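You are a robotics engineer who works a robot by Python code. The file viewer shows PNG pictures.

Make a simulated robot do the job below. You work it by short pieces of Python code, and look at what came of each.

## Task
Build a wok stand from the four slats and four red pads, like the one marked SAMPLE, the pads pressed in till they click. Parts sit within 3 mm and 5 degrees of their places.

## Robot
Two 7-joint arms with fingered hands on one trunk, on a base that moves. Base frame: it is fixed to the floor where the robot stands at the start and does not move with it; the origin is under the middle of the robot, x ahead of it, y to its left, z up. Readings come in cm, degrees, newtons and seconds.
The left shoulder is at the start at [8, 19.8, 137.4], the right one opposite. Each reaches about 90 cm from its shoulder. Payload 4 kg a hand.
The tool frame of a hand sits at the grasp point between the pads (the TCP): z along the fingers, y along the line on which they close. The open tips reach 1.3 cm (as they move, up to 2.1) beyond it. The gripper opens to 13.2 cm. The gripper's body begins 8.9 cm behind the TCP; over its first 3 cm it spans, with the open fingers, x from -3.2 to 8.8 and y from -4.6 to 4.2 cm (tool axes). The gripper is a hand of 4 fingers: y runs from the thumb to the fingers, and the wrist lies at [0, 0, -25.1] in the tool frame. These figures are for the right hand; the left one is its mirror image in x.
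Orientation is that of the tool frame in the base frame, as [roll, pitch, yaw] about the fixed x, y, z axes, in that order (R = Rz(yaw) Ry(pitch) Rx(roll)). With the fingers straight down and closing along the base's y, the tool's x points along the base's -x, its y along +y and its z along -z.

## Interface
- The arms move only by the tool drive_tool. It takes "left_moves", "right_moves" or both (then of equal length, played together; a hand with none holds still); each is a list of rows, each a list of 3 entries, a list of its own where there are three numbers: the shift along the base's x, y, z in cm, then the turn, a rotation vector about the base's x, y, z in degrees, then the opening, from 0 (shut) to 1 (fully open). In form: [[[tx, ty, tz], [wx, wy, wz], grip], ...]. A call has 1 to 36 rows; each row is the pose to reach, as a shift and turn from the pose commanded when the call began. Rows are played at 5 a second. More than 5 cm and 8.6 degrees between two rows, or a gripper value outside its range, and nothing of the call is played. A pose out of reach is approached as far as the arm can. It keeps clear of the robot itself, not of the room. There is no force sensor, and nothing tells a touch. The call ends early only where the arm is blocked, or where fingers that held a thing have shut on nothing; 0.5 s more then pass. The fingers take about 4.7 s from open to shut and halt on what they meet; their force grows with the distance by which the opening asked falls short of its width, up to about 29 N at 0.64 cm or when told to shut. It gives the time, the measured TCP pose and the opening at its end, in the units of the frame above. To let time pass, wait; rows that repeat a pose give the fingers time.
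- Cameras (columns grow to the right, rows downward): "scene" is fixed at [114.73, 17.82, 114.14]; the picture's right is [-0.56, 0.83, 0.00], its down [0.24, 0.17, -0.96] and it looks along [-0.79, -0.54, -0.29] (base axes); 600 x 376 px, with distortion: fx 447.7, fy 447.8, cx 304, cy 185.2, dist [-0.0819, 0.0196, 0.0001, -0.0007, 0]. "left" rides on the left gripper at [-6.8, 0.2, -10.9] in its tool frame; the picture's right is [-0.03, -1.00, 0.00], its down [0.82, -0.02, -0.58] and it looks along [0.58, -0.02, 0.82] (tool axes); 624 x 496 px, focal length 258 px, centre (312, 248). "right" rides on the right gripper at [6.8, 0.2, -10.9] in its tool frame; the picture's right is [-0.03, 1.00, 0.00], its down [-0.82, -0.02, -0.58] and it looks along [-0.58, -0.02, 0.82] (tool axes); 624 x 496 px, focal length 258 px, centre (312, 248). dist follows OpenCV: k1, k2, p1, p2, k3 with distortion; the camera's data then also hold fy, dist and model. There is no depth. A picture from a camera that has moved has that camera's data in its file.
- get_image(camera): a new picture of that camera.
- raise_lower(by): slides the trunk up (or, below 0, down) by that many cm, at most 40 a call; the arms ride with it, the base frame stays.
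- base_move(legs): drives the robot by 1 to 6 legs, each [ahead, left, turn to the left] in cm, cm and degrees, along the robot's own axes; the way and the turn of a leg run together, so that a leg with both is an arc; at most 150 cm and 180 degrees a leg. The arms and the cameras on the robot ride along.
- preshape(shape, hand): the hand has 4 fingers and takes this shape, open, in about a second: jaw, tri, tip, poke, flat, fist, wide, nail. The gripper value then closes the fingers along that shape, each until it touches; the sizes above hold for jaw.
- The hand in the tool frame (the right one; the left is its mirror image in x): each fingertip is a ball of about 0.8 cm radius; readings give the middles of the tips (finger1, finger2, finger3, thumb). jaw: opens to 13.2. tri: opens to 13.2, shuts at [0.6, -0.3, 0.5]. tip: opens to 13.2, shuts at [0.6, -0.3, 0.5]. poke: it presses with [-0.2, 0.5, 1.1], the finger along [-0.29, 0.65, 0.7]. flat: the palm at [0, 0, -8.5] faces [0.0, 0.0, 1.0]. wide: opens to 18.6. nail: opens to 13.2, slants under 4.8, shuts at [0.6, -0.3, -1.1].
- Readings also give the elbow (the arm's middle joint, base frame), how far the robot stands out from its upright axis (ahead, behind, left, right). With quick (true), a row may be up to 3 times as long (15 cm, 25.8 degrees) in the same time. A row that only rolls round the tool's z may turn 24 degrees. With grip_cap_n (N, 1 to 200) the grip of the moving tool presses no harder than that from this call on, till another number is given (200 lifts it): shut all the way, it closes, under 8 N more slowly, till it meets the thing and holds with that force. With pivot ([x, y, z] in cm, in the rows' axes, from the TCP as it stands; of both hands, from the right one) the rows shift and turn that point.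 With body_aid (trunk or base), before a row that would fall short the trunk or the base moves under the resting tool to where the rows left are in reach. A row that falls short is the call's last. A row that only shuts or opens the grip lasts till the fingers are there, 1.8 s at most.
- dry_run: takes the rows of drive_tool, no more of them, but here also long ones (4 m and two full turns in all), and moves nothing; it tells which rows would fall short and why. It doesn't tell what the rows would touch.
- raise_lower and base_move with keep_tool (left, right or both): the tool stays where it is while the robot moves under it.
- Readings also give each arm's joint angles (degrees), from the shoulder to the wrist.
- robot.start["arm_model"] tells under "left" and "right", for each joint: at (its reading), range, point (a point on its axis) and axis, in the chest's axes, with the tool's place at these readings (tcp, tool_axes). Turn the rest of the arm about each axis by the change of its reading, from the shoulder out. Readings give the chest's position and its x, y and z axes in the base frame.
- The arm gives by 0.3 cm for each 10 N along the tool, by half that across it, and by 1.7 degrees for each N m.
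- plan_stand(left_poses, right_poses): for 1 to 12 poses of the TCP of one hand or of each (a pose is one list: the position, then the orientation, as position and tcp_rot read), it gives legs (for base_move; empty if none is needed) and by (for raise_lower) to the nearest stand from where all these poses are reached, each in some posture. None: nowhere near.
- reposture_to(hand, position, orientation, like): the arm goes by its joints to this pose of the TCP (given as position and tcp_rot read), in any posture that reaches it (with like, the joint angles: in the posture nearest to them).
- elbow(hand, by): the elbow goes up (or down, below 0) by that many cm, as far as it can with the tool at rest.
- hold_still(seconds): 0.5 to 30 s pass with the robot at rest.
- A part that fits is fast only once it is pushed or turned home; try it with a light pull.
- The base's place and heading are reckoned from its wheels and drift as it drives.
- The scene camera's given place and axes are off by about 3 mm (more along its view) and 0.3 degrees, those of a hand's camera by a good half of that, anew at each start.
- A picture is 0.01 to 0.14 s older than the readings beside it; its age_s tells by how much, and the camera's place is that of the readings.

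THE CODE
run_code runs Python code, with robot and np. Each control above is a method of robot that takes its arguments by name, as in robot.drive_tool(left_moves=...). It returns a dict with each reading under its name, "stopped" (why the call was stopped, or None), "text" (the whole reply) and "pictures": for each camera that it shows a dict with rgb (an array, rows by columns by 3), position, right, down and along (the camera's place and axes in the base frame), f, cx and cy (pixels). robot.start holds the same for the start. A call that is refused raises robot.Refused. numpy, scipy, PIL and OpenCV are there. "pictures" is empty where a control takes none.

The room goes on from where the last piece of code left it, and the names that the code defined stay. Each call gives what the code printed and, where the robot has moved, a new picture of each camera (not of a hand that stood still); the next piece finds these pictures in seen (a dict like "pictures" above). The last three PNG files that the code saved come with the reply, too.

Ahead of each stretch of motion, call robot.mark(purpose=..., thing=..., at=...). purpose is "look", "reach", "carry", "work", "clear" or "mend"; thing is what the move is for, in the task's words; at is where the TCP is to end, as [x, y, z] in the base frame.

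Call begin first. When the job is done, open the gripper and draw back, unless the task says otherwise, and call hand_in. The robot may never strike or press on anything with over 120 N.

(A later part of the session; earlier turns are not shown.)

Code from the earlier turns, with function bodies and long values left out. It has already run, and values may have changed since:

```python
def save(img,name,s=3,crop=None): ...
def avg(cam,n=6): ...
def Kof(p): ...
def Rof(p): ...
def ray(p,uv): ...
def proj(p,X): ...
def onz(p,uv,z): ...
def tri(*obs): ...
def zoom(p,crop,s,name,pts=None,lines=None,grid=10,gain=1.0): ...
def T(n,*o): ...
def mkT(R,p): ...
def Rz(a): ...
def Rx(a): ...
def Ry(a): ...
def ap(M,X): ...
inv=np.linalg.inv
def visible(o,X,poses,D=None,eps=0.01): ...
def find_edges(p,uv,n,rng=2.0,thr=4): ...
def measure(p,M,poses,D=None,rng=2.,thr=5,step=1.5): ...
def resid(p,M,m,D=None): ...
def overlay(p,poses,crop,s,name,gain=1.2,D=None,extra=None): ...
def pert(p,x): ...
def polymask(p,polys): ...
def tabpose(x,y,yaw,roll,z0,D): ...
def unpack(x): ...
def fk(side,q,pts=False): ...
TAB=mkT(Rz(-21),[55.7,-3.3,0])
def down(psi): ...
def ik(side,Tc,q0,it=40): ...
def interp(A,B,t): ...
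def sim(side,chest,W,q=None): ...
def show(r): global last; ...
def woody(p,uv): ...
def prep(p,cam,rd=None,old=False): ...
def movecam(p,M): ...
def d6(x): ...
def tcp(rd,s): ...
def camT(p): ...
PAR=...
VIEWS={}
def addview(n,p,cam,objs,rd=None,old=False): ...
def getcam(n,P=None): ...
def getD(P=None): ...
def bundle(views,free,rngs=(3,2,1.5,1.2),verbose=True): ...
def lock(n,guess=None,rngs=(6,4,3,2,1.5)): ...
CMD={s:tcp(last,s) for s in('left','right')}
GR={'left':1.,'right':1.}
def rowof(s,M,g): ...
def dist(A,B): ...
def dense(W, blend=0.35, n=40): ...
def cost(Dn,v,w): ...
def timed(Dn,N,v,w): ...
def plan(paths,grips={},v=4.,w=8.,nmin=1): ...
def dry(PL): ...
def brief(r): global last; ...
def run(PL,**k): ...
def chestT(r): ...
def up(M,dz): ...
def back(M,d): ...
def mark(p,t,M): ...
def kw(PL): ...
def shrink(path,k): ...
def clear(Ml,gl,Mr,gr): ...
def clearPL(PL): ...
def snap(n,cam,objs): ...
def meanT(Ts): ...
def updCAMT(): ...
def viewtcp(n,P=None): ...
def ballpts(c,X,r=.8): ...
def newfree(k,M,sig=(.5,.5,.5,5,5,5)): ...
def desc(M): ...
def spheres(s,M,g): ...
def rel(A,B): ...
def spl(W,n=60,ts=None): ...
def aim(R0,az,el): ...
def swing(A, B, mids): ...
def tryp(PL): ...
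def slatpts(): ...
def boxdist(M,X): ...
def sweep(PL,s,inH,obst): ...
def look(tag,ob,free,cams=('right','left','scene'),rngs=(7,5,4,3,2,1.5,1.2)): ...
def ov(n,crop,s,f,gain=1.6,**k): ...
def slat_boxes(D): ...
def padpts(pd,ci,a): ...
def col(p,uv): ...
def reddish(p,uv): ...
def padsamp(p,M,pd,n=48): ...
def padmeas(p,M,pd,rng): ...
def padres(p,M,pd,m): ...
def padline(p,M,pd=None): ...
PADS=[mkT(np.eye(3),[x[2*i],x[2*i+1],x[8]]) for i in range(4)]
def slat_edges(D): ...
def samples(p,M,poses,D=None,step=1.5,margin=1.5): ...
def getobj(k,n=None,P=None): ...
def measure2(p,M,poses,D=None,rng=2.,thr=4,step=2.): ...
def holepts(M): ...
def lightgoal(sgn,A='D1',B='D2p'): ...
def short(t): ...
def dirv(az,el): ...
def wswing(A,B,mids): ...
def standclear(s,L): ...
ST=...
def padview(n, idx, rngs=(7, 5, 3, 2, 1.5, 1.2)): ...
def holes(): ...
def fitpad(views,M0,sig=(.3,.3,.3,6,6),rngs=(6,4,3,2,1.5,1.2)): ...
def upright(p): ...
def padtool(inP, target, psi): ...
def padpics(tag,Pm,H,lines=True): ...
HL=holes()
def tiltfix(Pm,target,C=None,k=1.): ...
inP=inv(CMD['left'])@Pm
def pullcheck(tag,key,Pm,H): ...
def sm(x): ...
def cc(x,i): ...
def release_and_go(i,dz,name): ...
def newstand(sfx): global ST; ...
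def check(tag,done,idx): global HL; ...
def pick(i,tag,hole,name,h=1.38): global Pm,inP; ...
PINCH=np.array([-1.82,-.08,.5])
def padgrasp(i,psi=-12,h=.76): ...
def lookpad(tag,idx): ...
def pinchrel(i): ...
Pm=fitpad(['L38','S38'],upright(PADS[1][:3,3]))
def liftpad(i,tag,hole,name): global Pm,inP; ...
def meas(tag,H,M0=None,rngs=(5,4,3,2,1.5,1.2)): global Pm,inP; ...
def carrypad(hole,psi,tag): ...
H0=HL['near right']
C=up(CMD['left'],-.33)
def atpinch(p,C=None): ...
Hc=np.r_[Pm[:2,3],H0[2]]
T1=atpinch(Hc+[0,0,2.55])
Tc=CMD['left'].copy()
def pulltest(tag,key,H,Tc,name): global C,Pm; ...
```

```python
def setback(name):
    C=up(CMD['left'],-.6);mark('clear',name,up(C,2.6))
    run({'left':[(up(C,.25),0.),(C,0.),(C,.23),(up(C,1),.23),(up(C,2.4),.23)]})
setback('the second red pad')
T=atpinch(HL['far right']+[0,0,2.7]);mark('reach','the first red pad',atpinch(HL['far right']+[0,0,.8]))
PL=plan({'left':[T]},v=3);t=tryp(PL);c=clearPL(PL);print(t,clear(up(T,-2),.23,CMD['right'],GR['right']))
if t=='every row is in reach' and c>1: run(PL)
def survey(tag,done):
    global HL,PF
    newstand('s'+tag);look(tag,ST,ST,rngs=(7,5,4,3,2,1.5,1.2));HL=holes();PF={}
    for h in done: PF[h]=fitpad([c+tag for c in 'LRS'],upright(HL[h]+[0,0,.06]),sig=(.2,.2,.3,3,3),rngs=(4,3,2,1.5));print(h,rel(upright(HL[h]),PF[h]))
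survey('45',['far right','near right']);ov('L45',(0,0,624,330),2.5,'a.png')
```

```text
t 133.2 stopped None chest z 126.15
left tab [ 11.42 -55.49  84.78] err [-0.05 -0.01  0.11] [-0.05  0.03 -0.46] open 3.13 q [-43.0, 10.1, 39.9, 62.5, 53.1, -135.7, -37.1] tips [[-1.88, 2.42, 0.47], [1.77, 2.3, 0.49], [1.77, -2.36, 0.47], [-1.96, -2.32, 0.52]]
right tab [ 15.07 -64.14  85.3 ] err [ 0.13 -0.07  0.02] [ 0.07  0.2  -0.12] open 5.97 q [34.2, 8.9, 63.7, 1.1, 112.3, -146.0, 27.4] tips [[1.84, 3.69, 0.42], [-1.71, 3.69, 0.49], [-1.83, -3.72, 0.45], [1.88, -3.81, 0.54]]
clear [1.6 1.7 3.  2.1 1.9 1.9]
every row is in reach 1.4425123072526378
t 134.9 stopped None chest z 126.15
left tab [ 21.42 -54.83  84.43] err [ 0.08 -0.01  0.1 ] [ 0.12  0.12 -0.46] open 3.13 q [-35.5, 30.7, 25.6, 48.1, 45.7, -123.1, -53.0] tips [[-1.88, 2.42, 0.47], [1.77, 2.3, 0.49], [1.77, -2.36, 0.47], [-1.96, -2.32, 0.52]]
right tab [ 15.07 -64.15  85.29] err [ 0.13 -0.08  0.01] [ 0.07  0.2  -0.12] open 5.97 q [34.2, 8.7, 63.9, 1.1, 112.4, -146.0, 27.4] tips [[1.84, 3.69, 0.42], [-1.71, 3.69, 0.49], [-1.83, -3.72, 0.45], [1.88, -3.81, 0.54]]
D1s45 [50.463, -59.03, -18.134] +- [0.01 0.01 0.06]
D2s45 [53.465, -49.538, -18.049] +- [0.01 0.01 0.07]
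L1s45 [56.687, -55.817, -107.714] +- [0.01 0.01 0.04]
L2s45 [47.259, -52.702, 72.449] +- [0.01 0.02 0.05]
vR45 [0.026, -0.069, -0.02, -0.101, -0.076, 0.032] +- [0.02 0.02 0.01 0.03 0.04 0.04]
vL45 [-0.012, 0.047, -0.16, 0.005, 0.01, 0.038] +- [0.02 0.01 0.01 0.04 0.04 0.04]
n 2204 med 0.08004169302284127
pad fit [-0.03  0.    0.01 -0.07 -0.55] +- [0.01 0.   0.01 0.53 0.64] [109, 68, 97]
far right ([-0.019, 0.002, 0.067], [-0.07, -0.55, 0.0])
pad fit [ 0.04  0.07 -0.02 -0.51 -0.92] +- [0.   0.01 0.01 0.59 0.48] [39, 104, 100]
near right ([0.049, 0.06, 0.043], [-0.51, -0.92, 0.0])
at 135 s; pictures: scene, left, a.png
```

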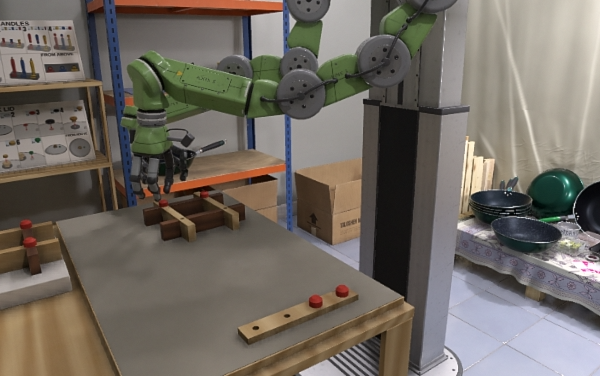

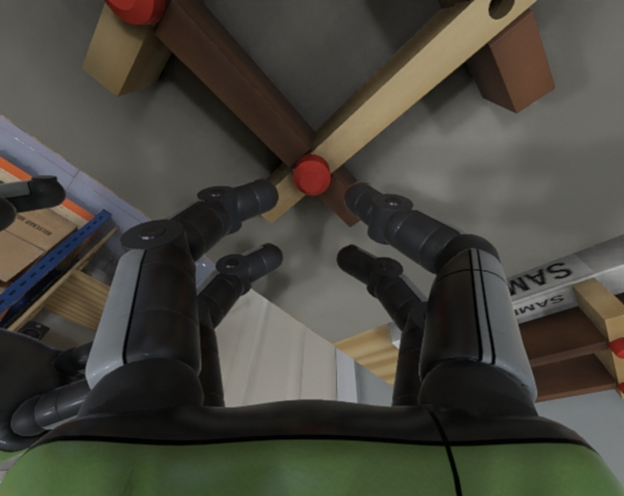

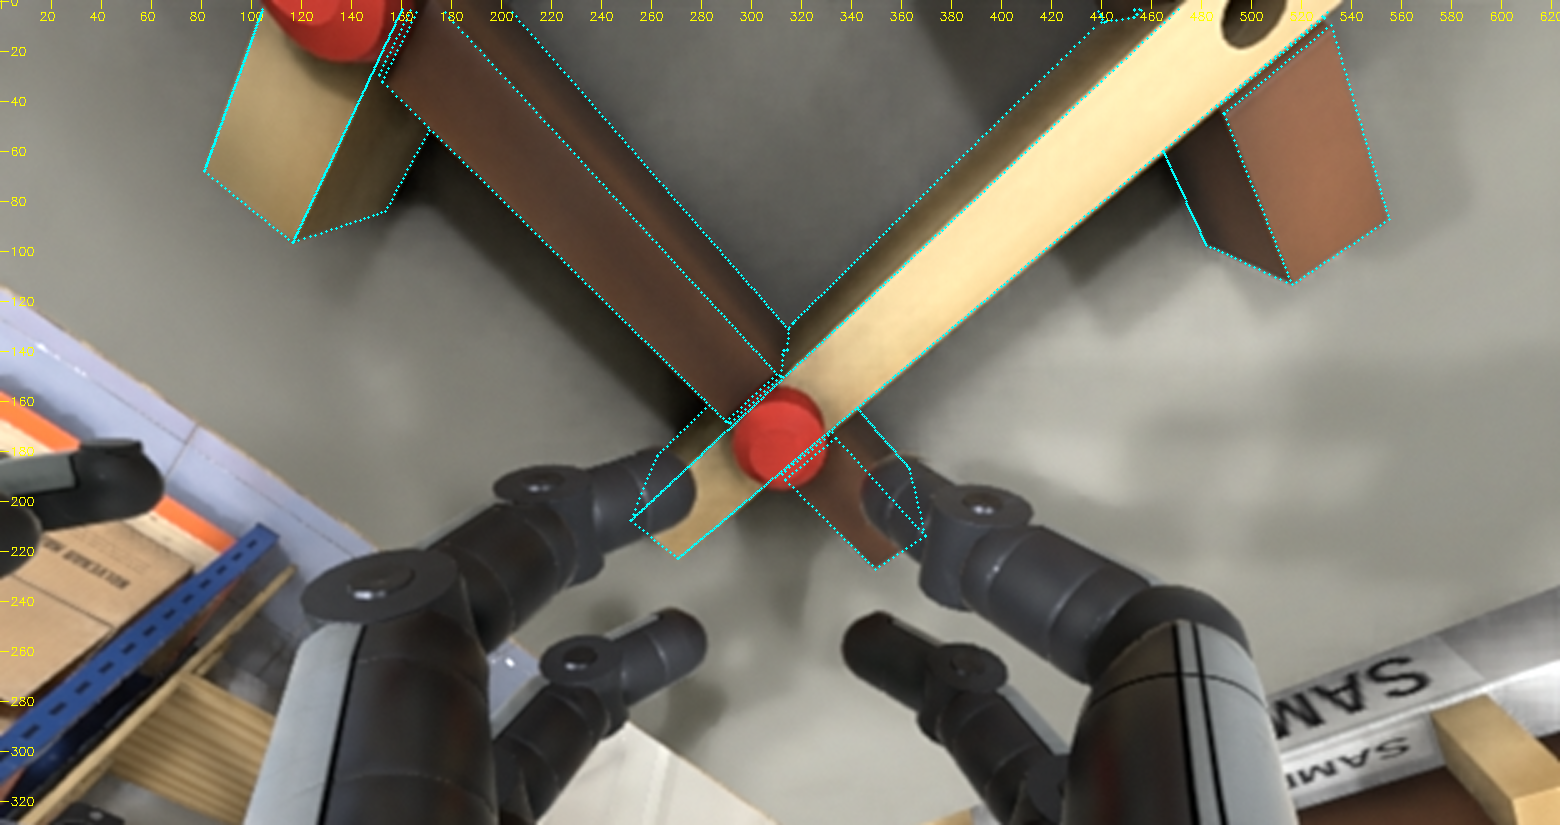

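```python
H0=HL['far right'];Pm=PF['far right'];Hc=np.r_[Pm[:2,3],H0[2]]
mark('work','try the first pad with a light pull',atpinch(Hc+[0,0,1.3]))
run({'left':[(atpinch(Hc+[0,0,d]),.23) for d in(2.,1.2,.8)]+[(atpinch(Hc+[0,0,.8]),0.)]},grip_cap_n=10)
meas('46',H0,M0=Pm);pz=ap(CMD['left'],PINCH)-H0;print('pinch',pz)
if pz[2]<.92:
    C=CMD['left'];run({'left':[(up(C,.25),0.),(up(C,.5),0.)]})
    P2=pullcheck('46b',ST[2],Pm,H0)
    zoom(VIEWS['S46'][0],(130,180,260,250),8,'a.png',gain=1.6);zoom(VIEWS['S46b'][0],(130,180,260,250),8,'b.png',gain=1.6)
```

```text
t 138.2 stopped None chest z 126.15
left tab [ 21.21 -54.97  82.58] err [-0.14 -0.07  0.15] [-0.05  0.01  0.04] open 0.98 q [-35.7, 31.0, 23.1, 47.7, 43.2, -118.9, -55.3] tips [[-1.76, 1.47, 0.53], [1.77, 0.58, 0.53], [1.83, -0.56, 0.53], [-1.88, -1.61, 0.52]]
right tab [ 15.09 -64.15  85.29] err [ 0.05 -0.06 -0.03] [ 0.08  0.01 -0.16] open 5.97 q [34.2, 8.8, 63.8, 1.1, 112.4, -146.0, 27.4] tips [[1.84, 3.69, 0.42], [-1.71, 3.69, 0.49], [-1.83, -3.72, 0.45], [1.88, -3.81, 0.54]]
vR46 [0.025, -0.042, 0.052, -0.027, -0.085, -0.019] +- [0.02 0.01 0.01 0.03 0.04 0.03]
vL46 [-0.021, 0.06, -0.074, 0.121, 0.05, -0.055] +- [0.01 0.01 0.01 0.04 0.02 0.02]
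n 2316 med 0.09718551605008595
pad fit [-0.03 -0.06  0.01  0.16 -1.23] +- [0.01 0.   0.01 0.5  0.61] [104, 67, 49]
PAD rel hole ([-0.027, -0.054, 0.079], [0.09, -1.78, 0.0]) tip [-0.   -0.05 -0.72] in hand [-1.85 -0.14  1.16]
pinch [-0.08 -0.03  0.74]
t 139.0 stopped None chest z 125.96
left tab [ 21.19 -55.    82.98] err [-0.11 -0.05  0.12] [-0.34  0.1  -0.12] open 0.99 q [-35.7, 30.9, 23.6, 48.6, 44.3, -120.8, -54.3] tips [[-1.76, 1.47, 0.53], [1.77, 0.58, 0.53], [1.83, -0.56, 0.53], [-1.88, -1.61, 0.52]]
right tab [ 15.09 -64.14  85.31] err [ 0.03 -0.06  0.06] [-0.    0.01 -0.2 ] open 5.97 q [34.2, 8.4, 64.6, 1.1, 112.8, -146.5, 28.1] tips [[1.84, 3.69, 0.42], [-1.71, 3.69, 0.49], [-1.83, -3.72, 0.45], [1.88, -3.81, 0.54]]
L1x46b [-0.007, -0.006, -0.351, 1.795, 1.786, -0.244] +- [0.   0.   0.01 0.11 0.09 0.04]
vR46b [0.03, -0.089, 0.064, -0.092, 0.019, -0.222] +- [0.02 0.01 0.01 0.03 0.04 0.03]
vL46b [0.013, -0.135, -0.095, 0.201, 0.366, -0.286] +- [0.01 0.01 0.01 0.04 0.03 0.02]
n 2298 med 0.10376395586791705
pad fit [-0.02  0.11 -0.01 -1.86 -1.13] +- [0.01 0.   0.01 0.49 0.67] [103, 67, 45]
hole rose [-0.01  0.07  0.51] pad ([-0.026, 0.026, 0.525], [-1.77, -2.91, 0.02]) in hand ([-1.809, -0.127, 1.215], [-176.52, 0.27, -41.21])
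at 139 s; pictures: scene, left, a.png, b.png
```

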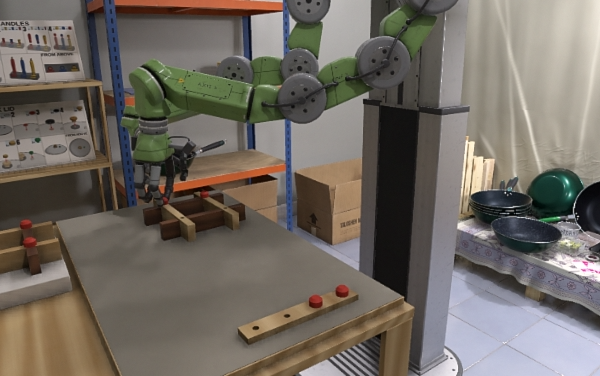

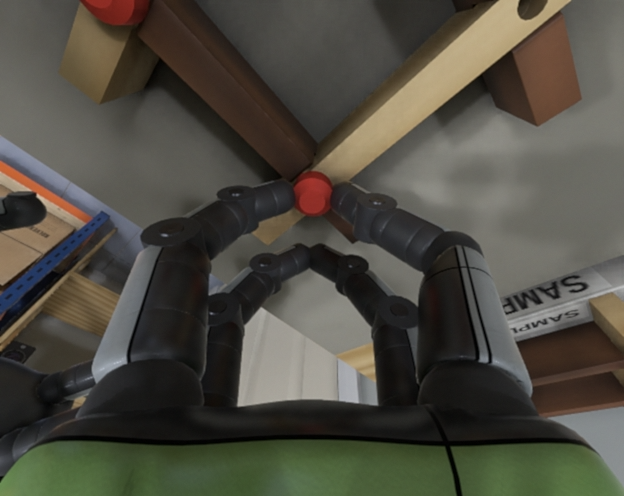

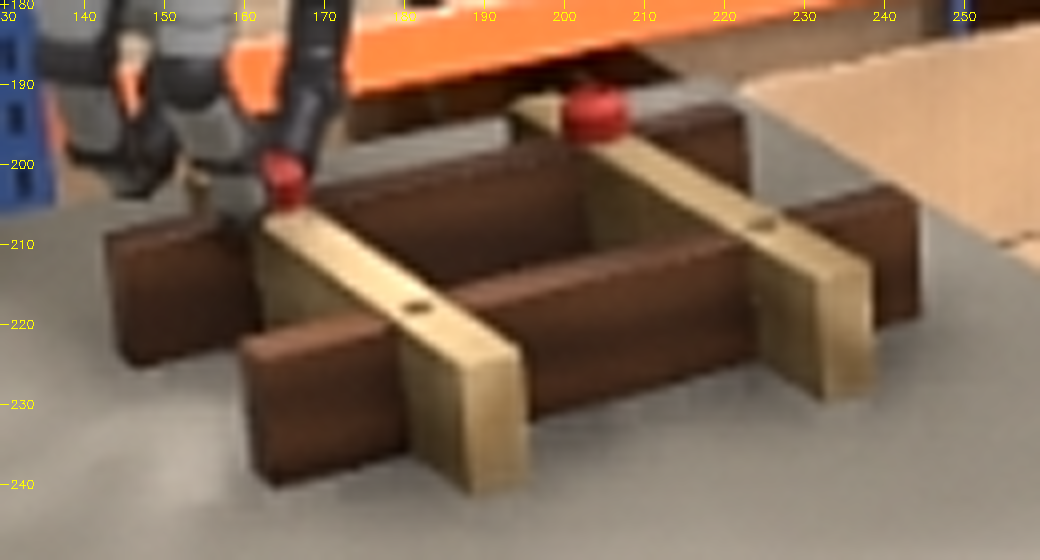

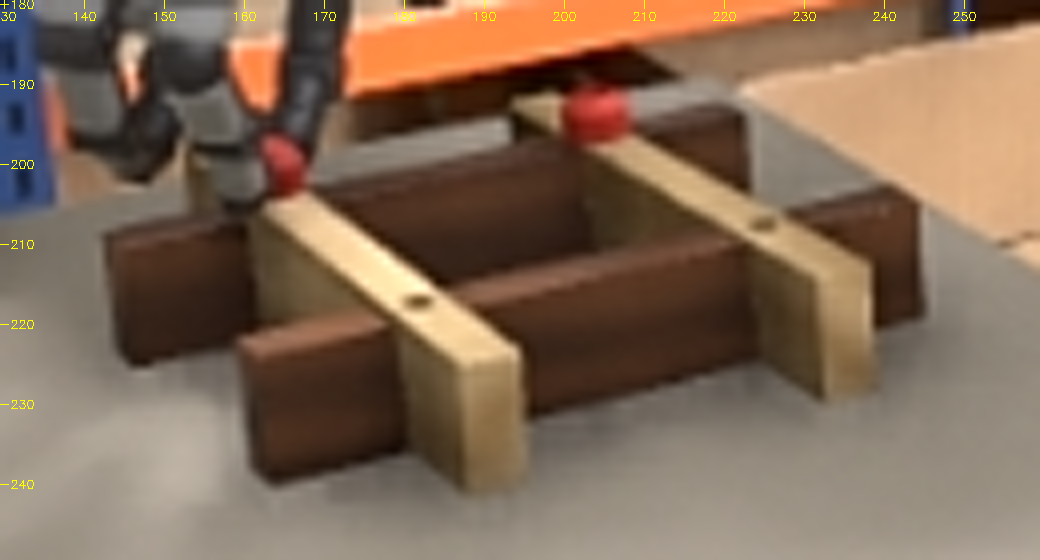

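```python
setback('the first red pad')
def gopad(i,name,tag,done):
    global Pm
    Gp=padgrasp(i,h=.78);mark('reach',name,Gp)
    m=interp(CMD['left'],up(Gp,2),.4);m[2,3]=85.5
    PL=plan({'left':spl([CMD['left'],m,up(Gp,2)])},{'left':.26},v=4.4);t=tryp({'left':PL['left']+[(Gp,.26),(up(Gp,4.3),.26)]});print(t,standclear('left',PL['left']))
    if t!='every row is in reach': return
    run(PL);check(tag,done,list(range(i,4)));print(pinchrel(i))
    run({'left':[(up(Gp,d),.26) for d in(1.4,.6,.1,0)]})
    lookpad(tag+'a',list(range(i,4)));print('pinch rel pad base',pinchrel(i))
gopad(2,'the third red pad','47',['far right','near right'])
```

```text
t 141.2 stopped None chest z 125.97
left tab [ 21.32 -54.95  84.91] err [ 0.01 -0.18  0.24] [-0.26 -0.03 -0.38] open 3.11 q [-35.6, 30.7, 26.2, 48.5, 46.3, -124.3, -52.1] tips [[-1.79, 2.35, 0.56], [1.78, 2.29, 0.47], [1.73, -2.29, 0.51], [-1.85, -2.35, 0.45]]
right tab [ 15.07 -64.14  85.3 ] err [-0.03 -0.09  0.03] [ 0.18  0.22 -0.23] open 5.97 q [34.2, 8.5, 64.5, 1.1, 112.8, -146.5, 28.0] tips [[1.84, 3.69, 0.42], [-1.71, 3.69, 0.49], [-1.83, -3.72, 0.45], [1.88, -3.81, 0.54]]
every row is in reach [ 2.2  2.4  2.7  2.9  3.4  4.   6.7 10.1 13.4 16.7 20.3 24.1 26.5 27.5]
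t 145.0 stopped None chest z 126.12
left tab [15.41 -5.93 82.02] err [-0.12 -0.13  0.16] [ 0.05  0.08 -0.6 ] open 3.44 q [21.3, -3.5, 38.7, 79.5, 59.3, -143.2, -66.5] tips [[-1.83, 2.46, 0.49], [1.8, 2.48, 0.52], [1.8, -2.48, 0.54], [-1.9, -2.43, 0.52]]
right tab [ 15.05 -64.15  85.28] err [-0.05 -0.09  0.01] [ 0.18  0.22 -0.33] open 5.97 q [34.3, 8.9, 63.8, 1.1, 112.6, -146.2, 27.6] tips [[1.84, 3.69, 0.42], [-1.71, 3.69, 0.49], [-1.83, -3.72, 0.45], [1.88, -3.81, 0.54]]
D1s47 [50.388, -59.103, -18.812] +- [0.01 0.02 0.08]
D2s47 [53.42, -49.584, -18.781] +- [0.01 0.02 0.1 ]
L1s47 [56.646, -55.932, -107.761] +- [0.01 0.02 0.05]
L2s47 [47.207, -52.725, 72.364] +- [0.01 0.02 0.06]
vR47 [-0.016, -0.072, 0.05, -0.067, -0.029, 0.044] +- [0.02 0.02 0.01 0.03 0.04 0.04]
n 1033 med 0.10342799619918751
pad fit [-0.02 -0.14  0.07  0.32 -0.21] +- [0.01 0.02 0.01 0.8  0.84] [105, 97]
far right ([-0.017, -0.131, 0.073], [0.32, -0.21, -0.0])
pad fit [-0.04  0.04  0.06 -0.36 -0.05] +- [0.01 0.02 0.02 0.86 0.79] [106, 101]
near right ([-0.042, 0.037, 0.058], [-0.36, -0.05, 0.0])
L47 [-0.19 -0.2   0.    0.04 -0.04 -0.  ] med 0.09277345511730735 218
([-2.165, -0.36, 3.388], [-177.3, -4.03, -33.62])
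[ 0.04 -0.29  2.91]
t 146.0 stopped None chest z 126.12
left tab [15.34 -5.64 79.83] err [-0.08  0.17 -0.03] [ 0.16  0.25 -0.1 ] open 3.44 q [21.9, -2.5, 34.6, 79.8, 55.3, -137.8, -70.7] tips [[-1.83, 2.46, 0.49], [1.8, 2.48, 0.52], [1.8, -2.48, 0.54], [-1.9, -2.43, 0.52]]
right tab [ 15.05 -64.15  85.27] err [-0.03 -0.06 -0.12] [ 0.19 -0.11 -0.22] open 5.97 q [34.3, 8.9, 63.8, 1.1, 112.6, -146.2, 27.6] tips [[1.84, 3.69, 0.42], [-1.71, 3.69, 0.49], [-1.83, -3.72, 0.45], [1.88, -3.81, 0.54]]
L47a [-0.22 -0.09 -0.1   0.03  0.01 -0.06] med 0.1036516610731831 219
pinch rel pad base [-0.07 -0.01  0.75]
at 146 s; pictures: scene, left
```

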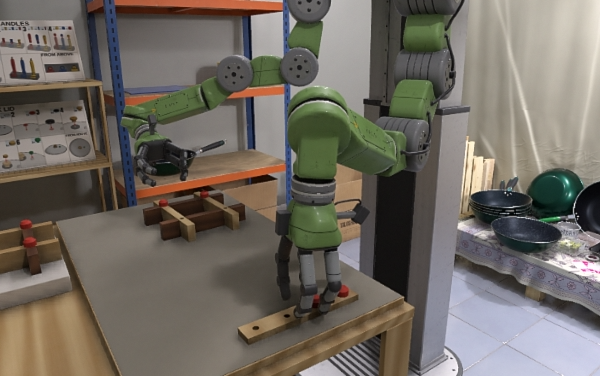

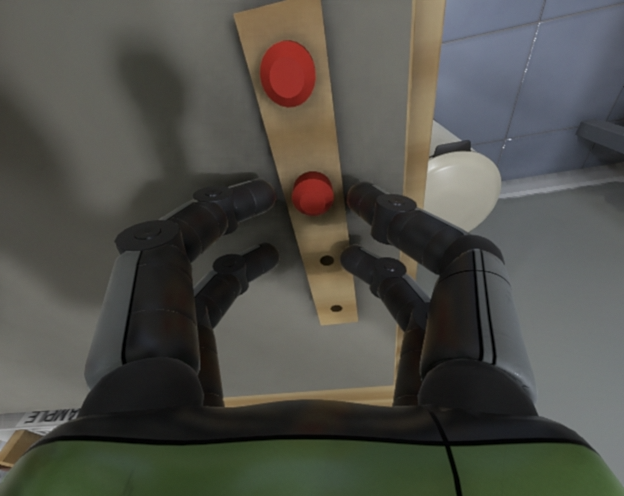

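```python
def closepad(i,tag):
    global Pm
    C=CMD['left'];run({'left':[(C,0.)]},grip_cap_n=10)
    snap('L'+tag,'left',ST);snap('S'+tag,'scene',ST)
    if i<3: padview('L'+tag,list(range(i+1,4)))
    CMD['left']=viewtcp('L'+tag)
    Pm=fitpad(['L'+tag]+(['S'+tag] if i<3 else []),upright(ap(CMD['left']@inv(C),PADS[i][:3,3])));print(rel(upright(PADS[i][:3,3]),Pm),ap(inv(CMD['left']),Pm[:3,3]))
closepad(2,'48')
liftpad(2,'49','far left','the third red pad')
```

```text
t 147.9 stopped None chest z 126.12
left tab [15.26 -5.66 79.96] err [-0.08  0.16  0.13] [ 0.06 -0.05  0.17] open 1.06 q [21.8, -2.6, 34.6, 79.9, 55.1, -137.6, -70.7] tips [[-1.81, 1.76, 0.59], [1.76, 0.52, 0.45], [1.75, -0.56, 0.42], [-1.89, -1.66, 0.52]]
right tab [ 15.04 -64.16  85.27] err [-0.04 -0.07 -0.12] [ 0.19 -0.11 -0.22] open 5.97 q [34.3, 8.9, 63.8, 1.1, 112.6, -146.2, 27.6] tips [[1.84, 3.69, 0.42], [-1.71, 3.69, 0.49], [-1.83, -3.72, 0.45], [1.88, -3.81, 0.54]]
L48 [-0.25 -0.02 -0.08  0.02 -0.02 -0.01] med 0.10057539141589152 112
pad fit [-0.01 -0.08  0.14  3.39 -0.91] +- [0.01 0.   0.01 0.54 0.51] [110, 52]
([-0.041, -0.078, 0.059], [3.39, -0.91, -0.03]) [-1.79 -0.07  1.11]
t 149.3 stopped None chest z 126.12
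left tab [15.35 -5.61 84.16] err [0.08 0.2  0.22] [-0.01 -0.1   0.12] open 0.99 q [21.8, -5.0, 44.0, 77.8, 63.0, -147.9, -62.6] tips [[-1.7, 1.53, 0.52], [1.76, 0.52, 0.45], [1.75, -0.56, 0.42], [-1.87, -1.29, 0.5]]
right tab [ 15.03 -64.16  85.28] err [-0.05 -0.06 -0.11] [ 0.18 -0.15 -0.21] open 5.97 q [34.3, 8.9, 63.8, 1.1, 112.6, -146.2, 27.6] tips [[1.84, 3.69, 0.42], [-1.71, 3.69, 0.49], [-1.83, -3.72, 0.45], [1.88, -3.81, 0.54]]
L49 [-0.22 -0.09 -0.    0.03 -0.03 -0.02] med 0.11187052399572252 116
pad fit [ 0.01 -0.08 -0.04  1.48  0.51] +- [0.01 0.   0.01 0.52 0.47] [97, 67]
([13.703, -5.45, 82.671], [4.86, -0.48, 0.02]) [-1.78 -0.02  1.15]
at 149 s; pictures: scene, left, a.png
```

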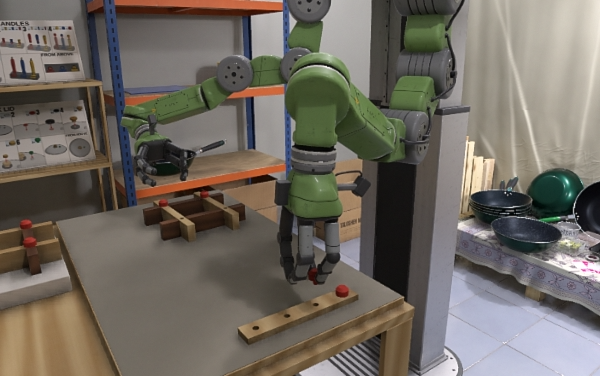

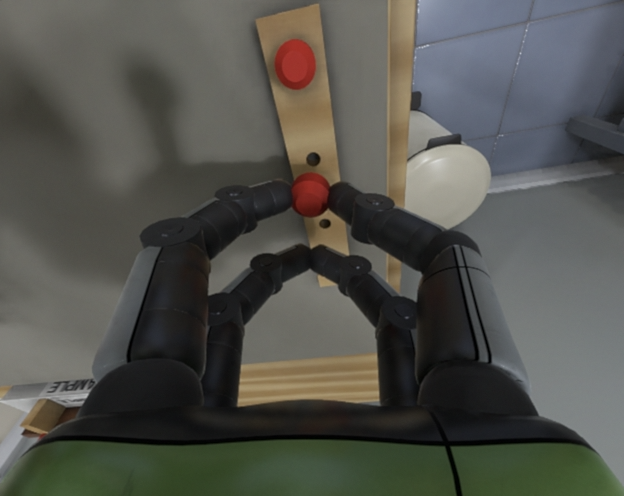

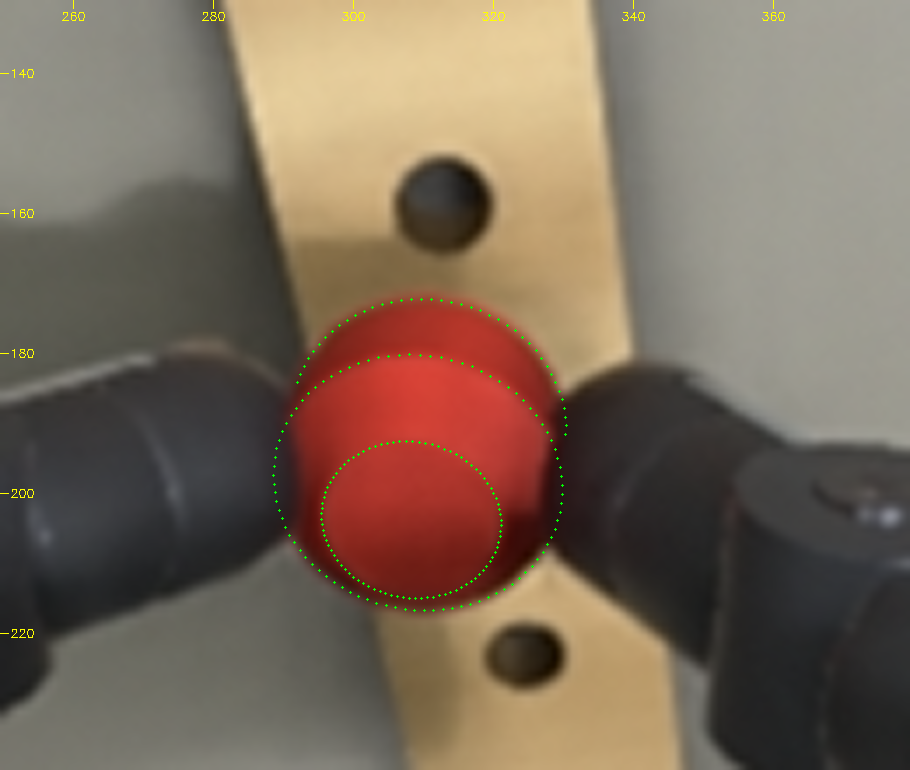

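```python
def meas2(tag,hole,M0=None,rngs=(6,4,3,2,1.5,1.2)):
    global Pm,inP,HL,H0
    newstand('s'+tag);look(tag,ST,ST,rngs=rngs);HL=holes();H0=HL[hole]
    Pm=fitpad([c+tag for c in 'LRS'],CMD['left']@inP if M0 is None else M0);inP=inv(CMD['left'])@Pm
    print('PAD rel hole',rel(upright(H0),Pm),'tip',ap(inv(upright(H0))@Pm,[0,0,-.8]),'in hand',inP[:3,3],'skew',skew())
def skew(): return round(float(np.mean([(PAR[k][2]+45)%90 for k in ST[2:]])-np.mean([(PAR[k][2]+45)%90 for k in ST[:2]])),2)
def carrypad(hole,psi,tag):
    H=HL[hole]
    PL=plan({'left':[padtool(inP,H+[0,0,3.5],psi),padtool(inP,H+[0,0,1.4],psi)]},v=4.2)
    PL['left']=PL['left'][:-1]+[(interp(PL['left'][-2][0],PL['left'][-1][0],.6),0.),PL['left'][-1]]
    c=clearPL(PL);t=tryp({'left':PL['left']+[(padtool(inP,H-[0,0,1.],psi),0.)]});print(t)
    if t=='every row is in reach' and c>1.5:
        run(PL);meas2(tag,hole);padpics(tag,Pm,H0)
carrypad('far left',-42,'50')
```

```text
clear [49.2 46.  42.  38.  33.9 29.9 26.  22.  18.1 14.3 12.3 12.3 12.2]
every row is in reach
t 153.0 stopped None chest z 126.17
left tab [ 20.76 -44.62  83.8 ] err [0.01 0.13 0.13] [-0.03  0.09  0.26] open 0.99 q [-25.0, 15.3, 34.9, 59.4, 56.0, -133.7, -55.4] tips [[-1.7, 1.53, 0.52], [1.76, 0.52, 0.45], [1.75, -0.56, 0.42], [-1.87, -1.29, 0.5]]
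right tab [ 15.08 -64.26  85.19] err [-0.04 -0.18 -0.2 ] [ 0.19 -0.11 -0.22] open 5.97 q [34.3, 8.7, 63.9, 1.3, 112.7, -146.3, 27.8] tips [[1.84, 3.69, 0.42], [-1.71, 3.69, 0.49], [-1.83, -3.72, 0.45], [1.88, -3.81, 0.54]]
D1s50 [50.418, -59.039, -18.864] +- [0.01 0.01 0.06]
D2s50 [53.454, -49.54, -18.809] +- [0.01 0.01 0.06]
L1s50 [56.691, -55.871, -107.705] +- [0.01 0.01 0.04]
L2s50 [47.238, -52.678, 72.269] +- [0.01 0.01 0.04]
vR50 [0.034, -0.023, -0.037, -0.069, 0.058, -0.018] +- [0.02 0.02 0.01 0.03 0.04 0.04]
vL50 [-0.026, -0.071, 0.048, 0.069, -0.051, 0.1] +- [0.02 0.01 0.01 0.04 0.04 0.04]
n 2169 med 0.08021316022324772
pad fit [-0.02  0.02  0.04  0.27 -0.4 ] +- [0.01 0.   0.01 0.5  0.41] [102, 76, 48]
PAD rel hole ([-0.001, 0.178, 1.442], [0.15, -0.41, -29.87]) tip [0.01 0.18 0.64] in hand [-1.79 -0.04  1.11] skew 1.12
at 153 s; pictures: scene, left, a.png, b.png, c.png
```

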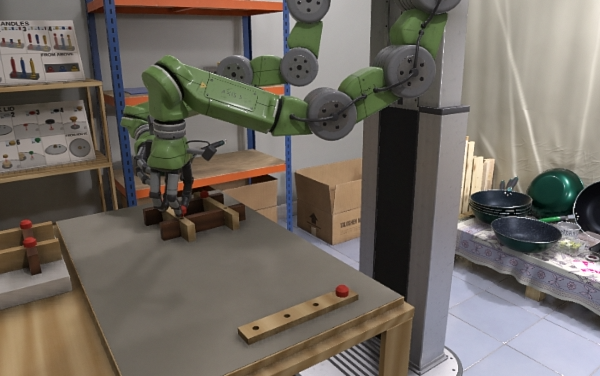

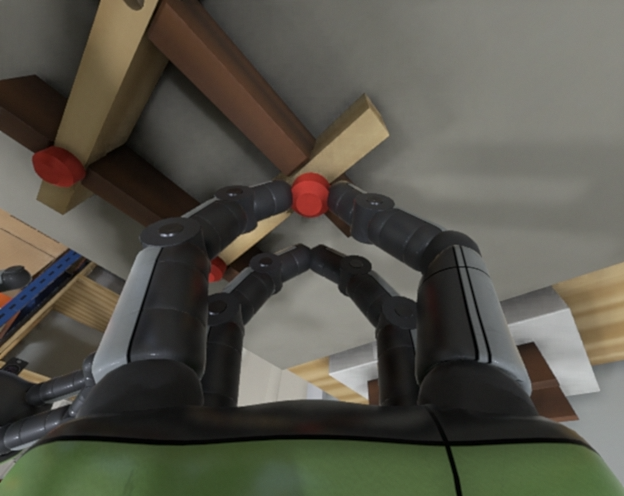

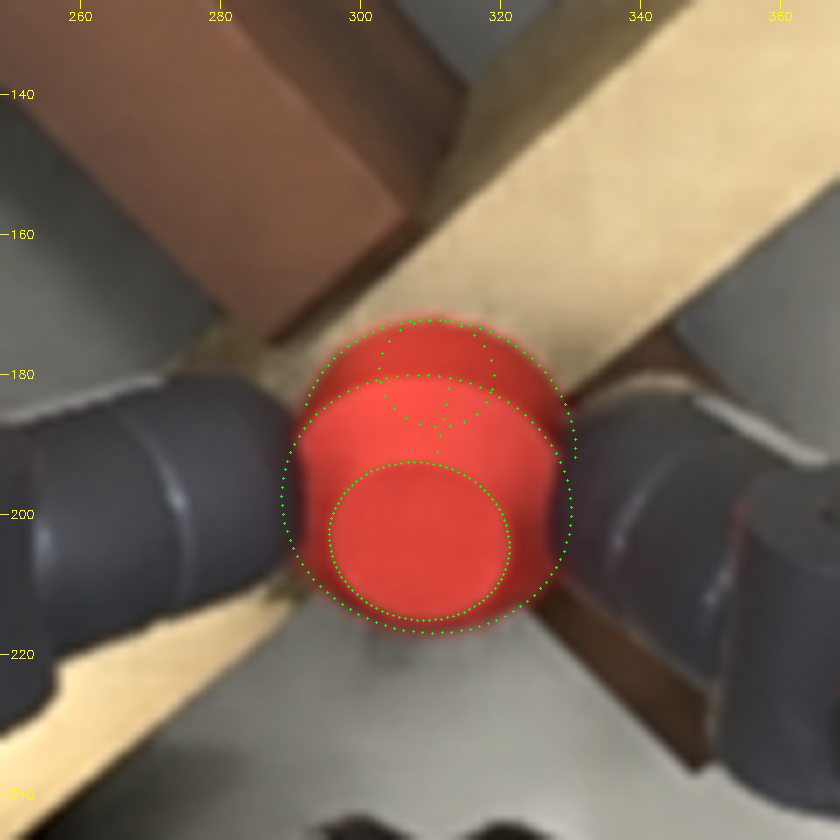

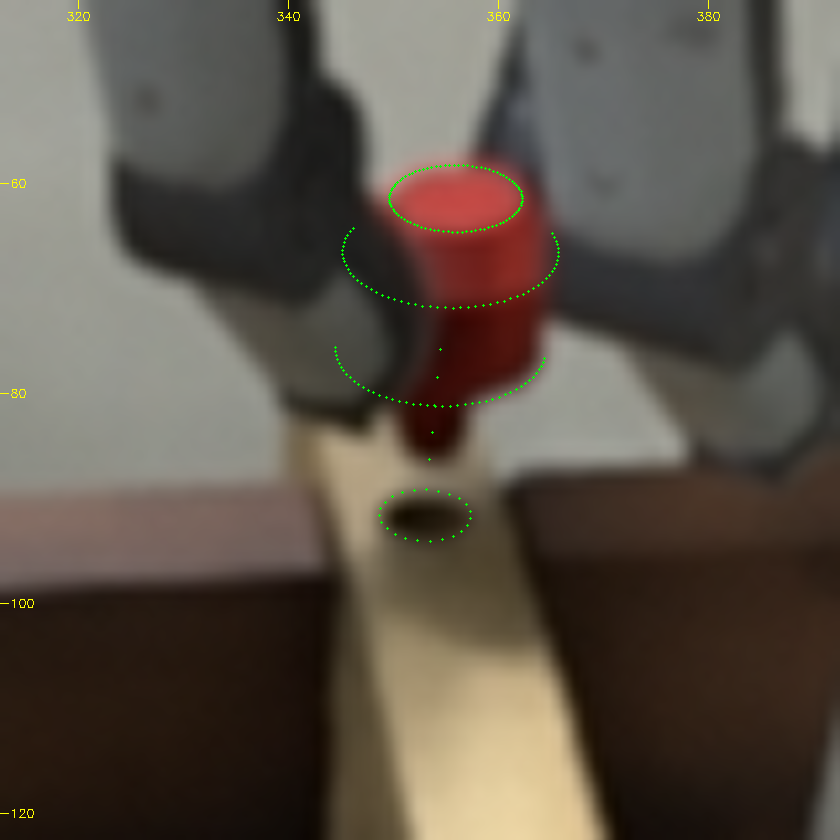

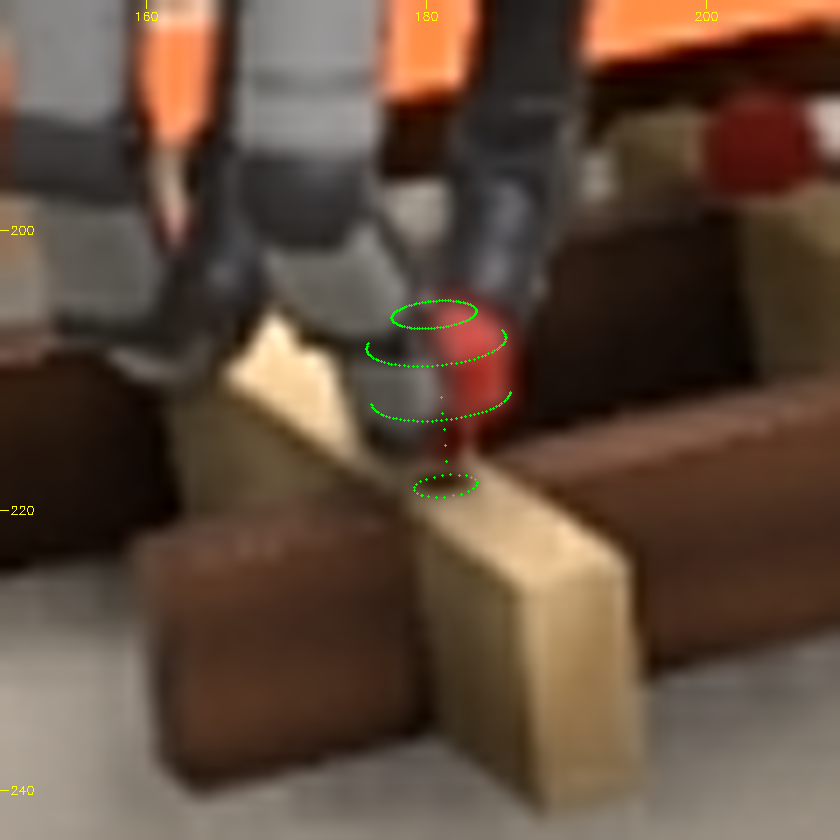

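```python
def insertpad(hole,name,tag):
    global Tc
    T0=tiltfix(Pm,H0,k=0);mark('work','put '+name+' into its hole',T0)
    run({'left':[(up(T0,d),0.) for d in(1.25,1.05,.8,.5,.25,.1)]});Tc=CMD['left'].copy()
    meas2(tag,hole,M0=upright(H0+[0,0,.2]),rngs=(4,3,2,1.5,1.2))
insertpad('far left','the third red pad','51');padpics('51',Pm,H0)
```

```text
t 154.5 stopped None chest z 126.17
left tab [ 20.83 -44.79  82.57] err [ 0.02 -0.03  0.24] [ 0.06 -0.01  0.07] open 1.0 q [-25.1, 15.9, 32.8, 59.2, 53.9, -130.7, -57.5] tips [[-1.7, 1.53, 0.52], [1.76, 0.52, 0.45], [1.75, -0.56, 0.42], [-1.87, -1.29, 0.5]]
right tab [ 15.08 -64.26  85.2 ] err [-0.04 -0.18 -0.13] [ 0.1  -0.01 -0.06] open 5.97 q [34.3, 8.7, 63.9, 1.3, 112.7, -146.3, 27.8] tips [[1.84, 3.69, 0.42], [-1.71, 3.69, 0.49], [-1.83, -3.72, 0.45], [1.88, -3.81, 0.54]]
D1s51 [50.43, -59.001, -18.701] +- [0.01 0.01 0.06]
D2s51 [53.475, -49.529, -18.673] +- [0.01 0.01 0.06]
L1s51 [56.723, -55.854, -108.043] +- [0.01 0.01 0.05]
L2s51 [47.246, -52.673, 72.177] +- [0.01 0.02 0.04]
vR51 [0.035, -0.016, -0.045, -0.124, 0.047, 0.018] +- [0.02 0.02 0.01 0.03 0.04 0.04]
vL51 [-0.027, -0.083, -0.056, 0.043, -0.077, 0.033] +- [0.02 0.01 0.01 0.04 0.03 0.04]
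n 2108 med 0.08792426819544912
pad fit [ 0.09  0.01 -0.   -0.19 -0.5 ] +- [0.   0.01 0.01 0.47 0.49] [102, 68, 44]
PAD rel hole ([0.102, 0.008, 0.197], [-0.19, -0.5, 0.0]) tip [ 0.11  0.01 -0.6 ] in hand [-1.79 -0.03  1.08] skew 0.75
at 154 s; pictures: scene, left, a.png, b.png, c.png
```

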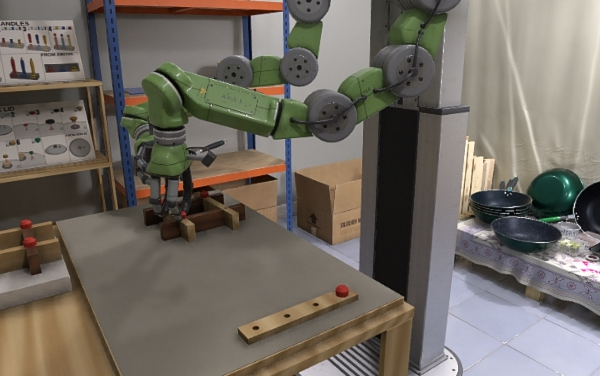

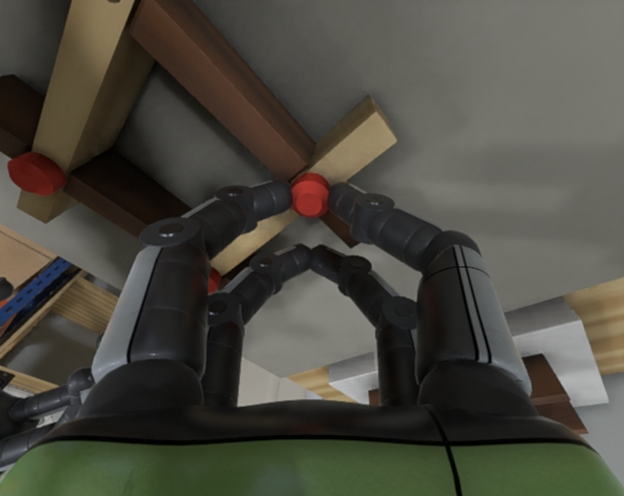

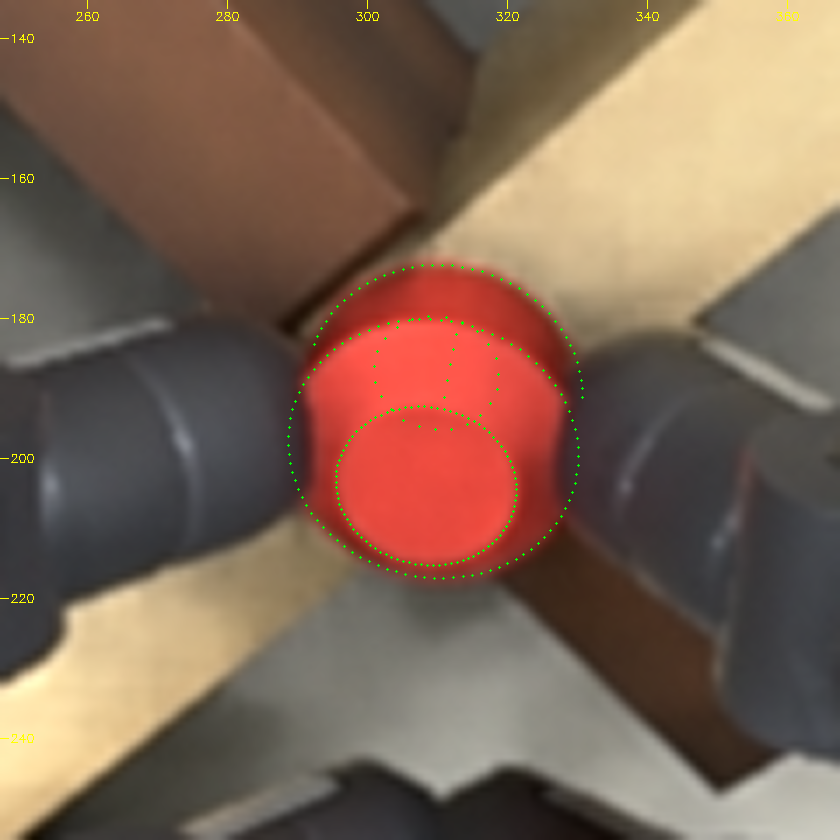

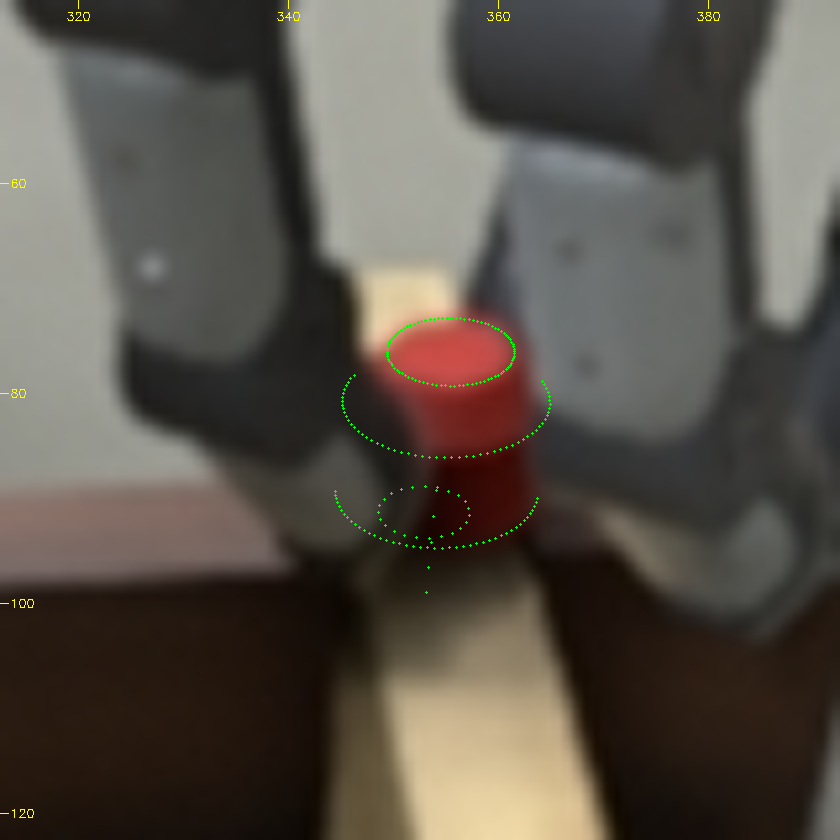

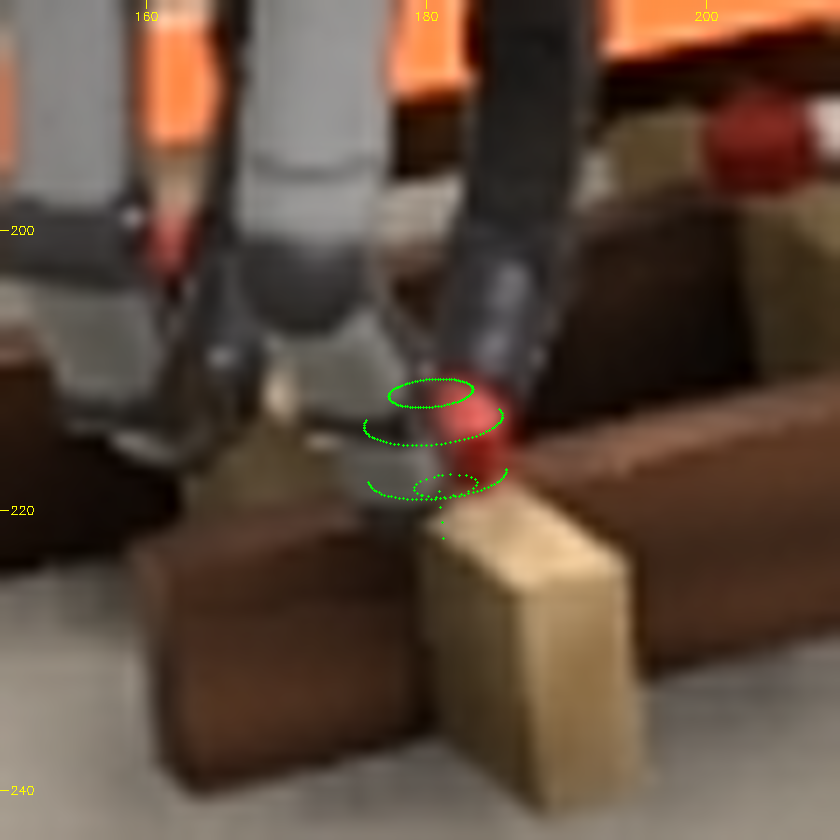

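```python
def presspad(hole,name,tag):
    global Tc
    Hc=np.r_[(Pm[:2,3]+H0[:2])/2,H0[2]];C=CMD['left'];CMD['left']=up(C,-.1)
    Rl=mkT(TAB[:3,:3]@down(-42)@Ry(4),[0,0,0]);T1=atpinch(Hc+[0,0,2.6],Rl)
    mark('work','press '+name+' home from the top',atpinch(Hc+[0,0,2.1],Rl))
    run({'left':[(C,.22),(interp(C,T1,.5),.22),(T1,.22),(T1,0.)]+[(atpinch(Hc+[0,0,d],Rl),0.) for d in(2.2,1.8,1.4,1.15)]},grip_cap_n=20);Tc=CMD['left'].copy()
    meas2(tag,hole,M0=upright(Hc+[0,0,.1]),rngs=(4,3,2,1.5,1.2));print('pinch',TAB[:3,:3].T@(ap(CMD['left'],PINCH)-H0))
presspad('far left','the third red pad','52');padpics('52',Pm,H0)
```

```text
t 157.9 stopped None chest z 126.21
left tab [ 20.84 -45.15  83.7 ] err [-0.06 -0.2   0.97] [-0.31 -0.05  0.19] open 0.0 q [-27.8, 18.0, 30.3, 61.7, 51.1, -134.3, -53.9] tips [[-1.84, 0.53, 0.39], [1.79, 0.55, 0.56], [1.83, -0.58, 0.57], [-1.95, -0.71, 0.48]]
right tab [ 14.9  -64.14  85.26] err [-0.17  0.01 -0.08] [ 0.05 -0.05  0.07] open 5.97 q [34.2, 9.2, 63.2, 1.2, 112.2, -145.9, 27.3] tips [[1.84, 3.69, 0.42], [-1.71, 3.69, 0.49], [-1.83, -3.72, 0.45], [1.88, -3.81, 0.54]]
D1s52 [50.452, -59.005, -18.674] +- [0.01 0.01 0.06]
D2s52 [53.535, -49.541, -18.595] +- [0.01 0.01 0.07]
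L1s52 [56.774, -55.863, -108.31] +- [0.01 0.01 0.04]
L2s52 [47.288, -52.677, 71.822] +- [0.01 0.02 0.04]
vR52 [0.096, -0.096, -0.009, -0.07, 0.109, 0.115] +- [0.02 0.02 0.01 0.03 0.04 0.04]
vL52 [-0.088, -0.081, 0.007, 0.058, -0.14, -0.021] +- [0.02 0.01 0.01 0.04 0.04 0.04]
n 2142 med 0.08750864649668492
pad fit [ 0.05 -0.02 -0.   -0.26  1.13] +- [0.01 0.01 0.01 0.56 0.63] [52, 68, 92]
PAD rel hole ([0.084, -0.019, 0.095], [-0.26, 1.13, -0.0]) tip [ 0.07 -0.02 -0.7 ] in hand [-1.99 -0.19  2.38] skew 0.39
pinch [ 0.03 -0.12  1.98]
at 158 s; pictures: scene, left, a.png, b.png, c.png
```

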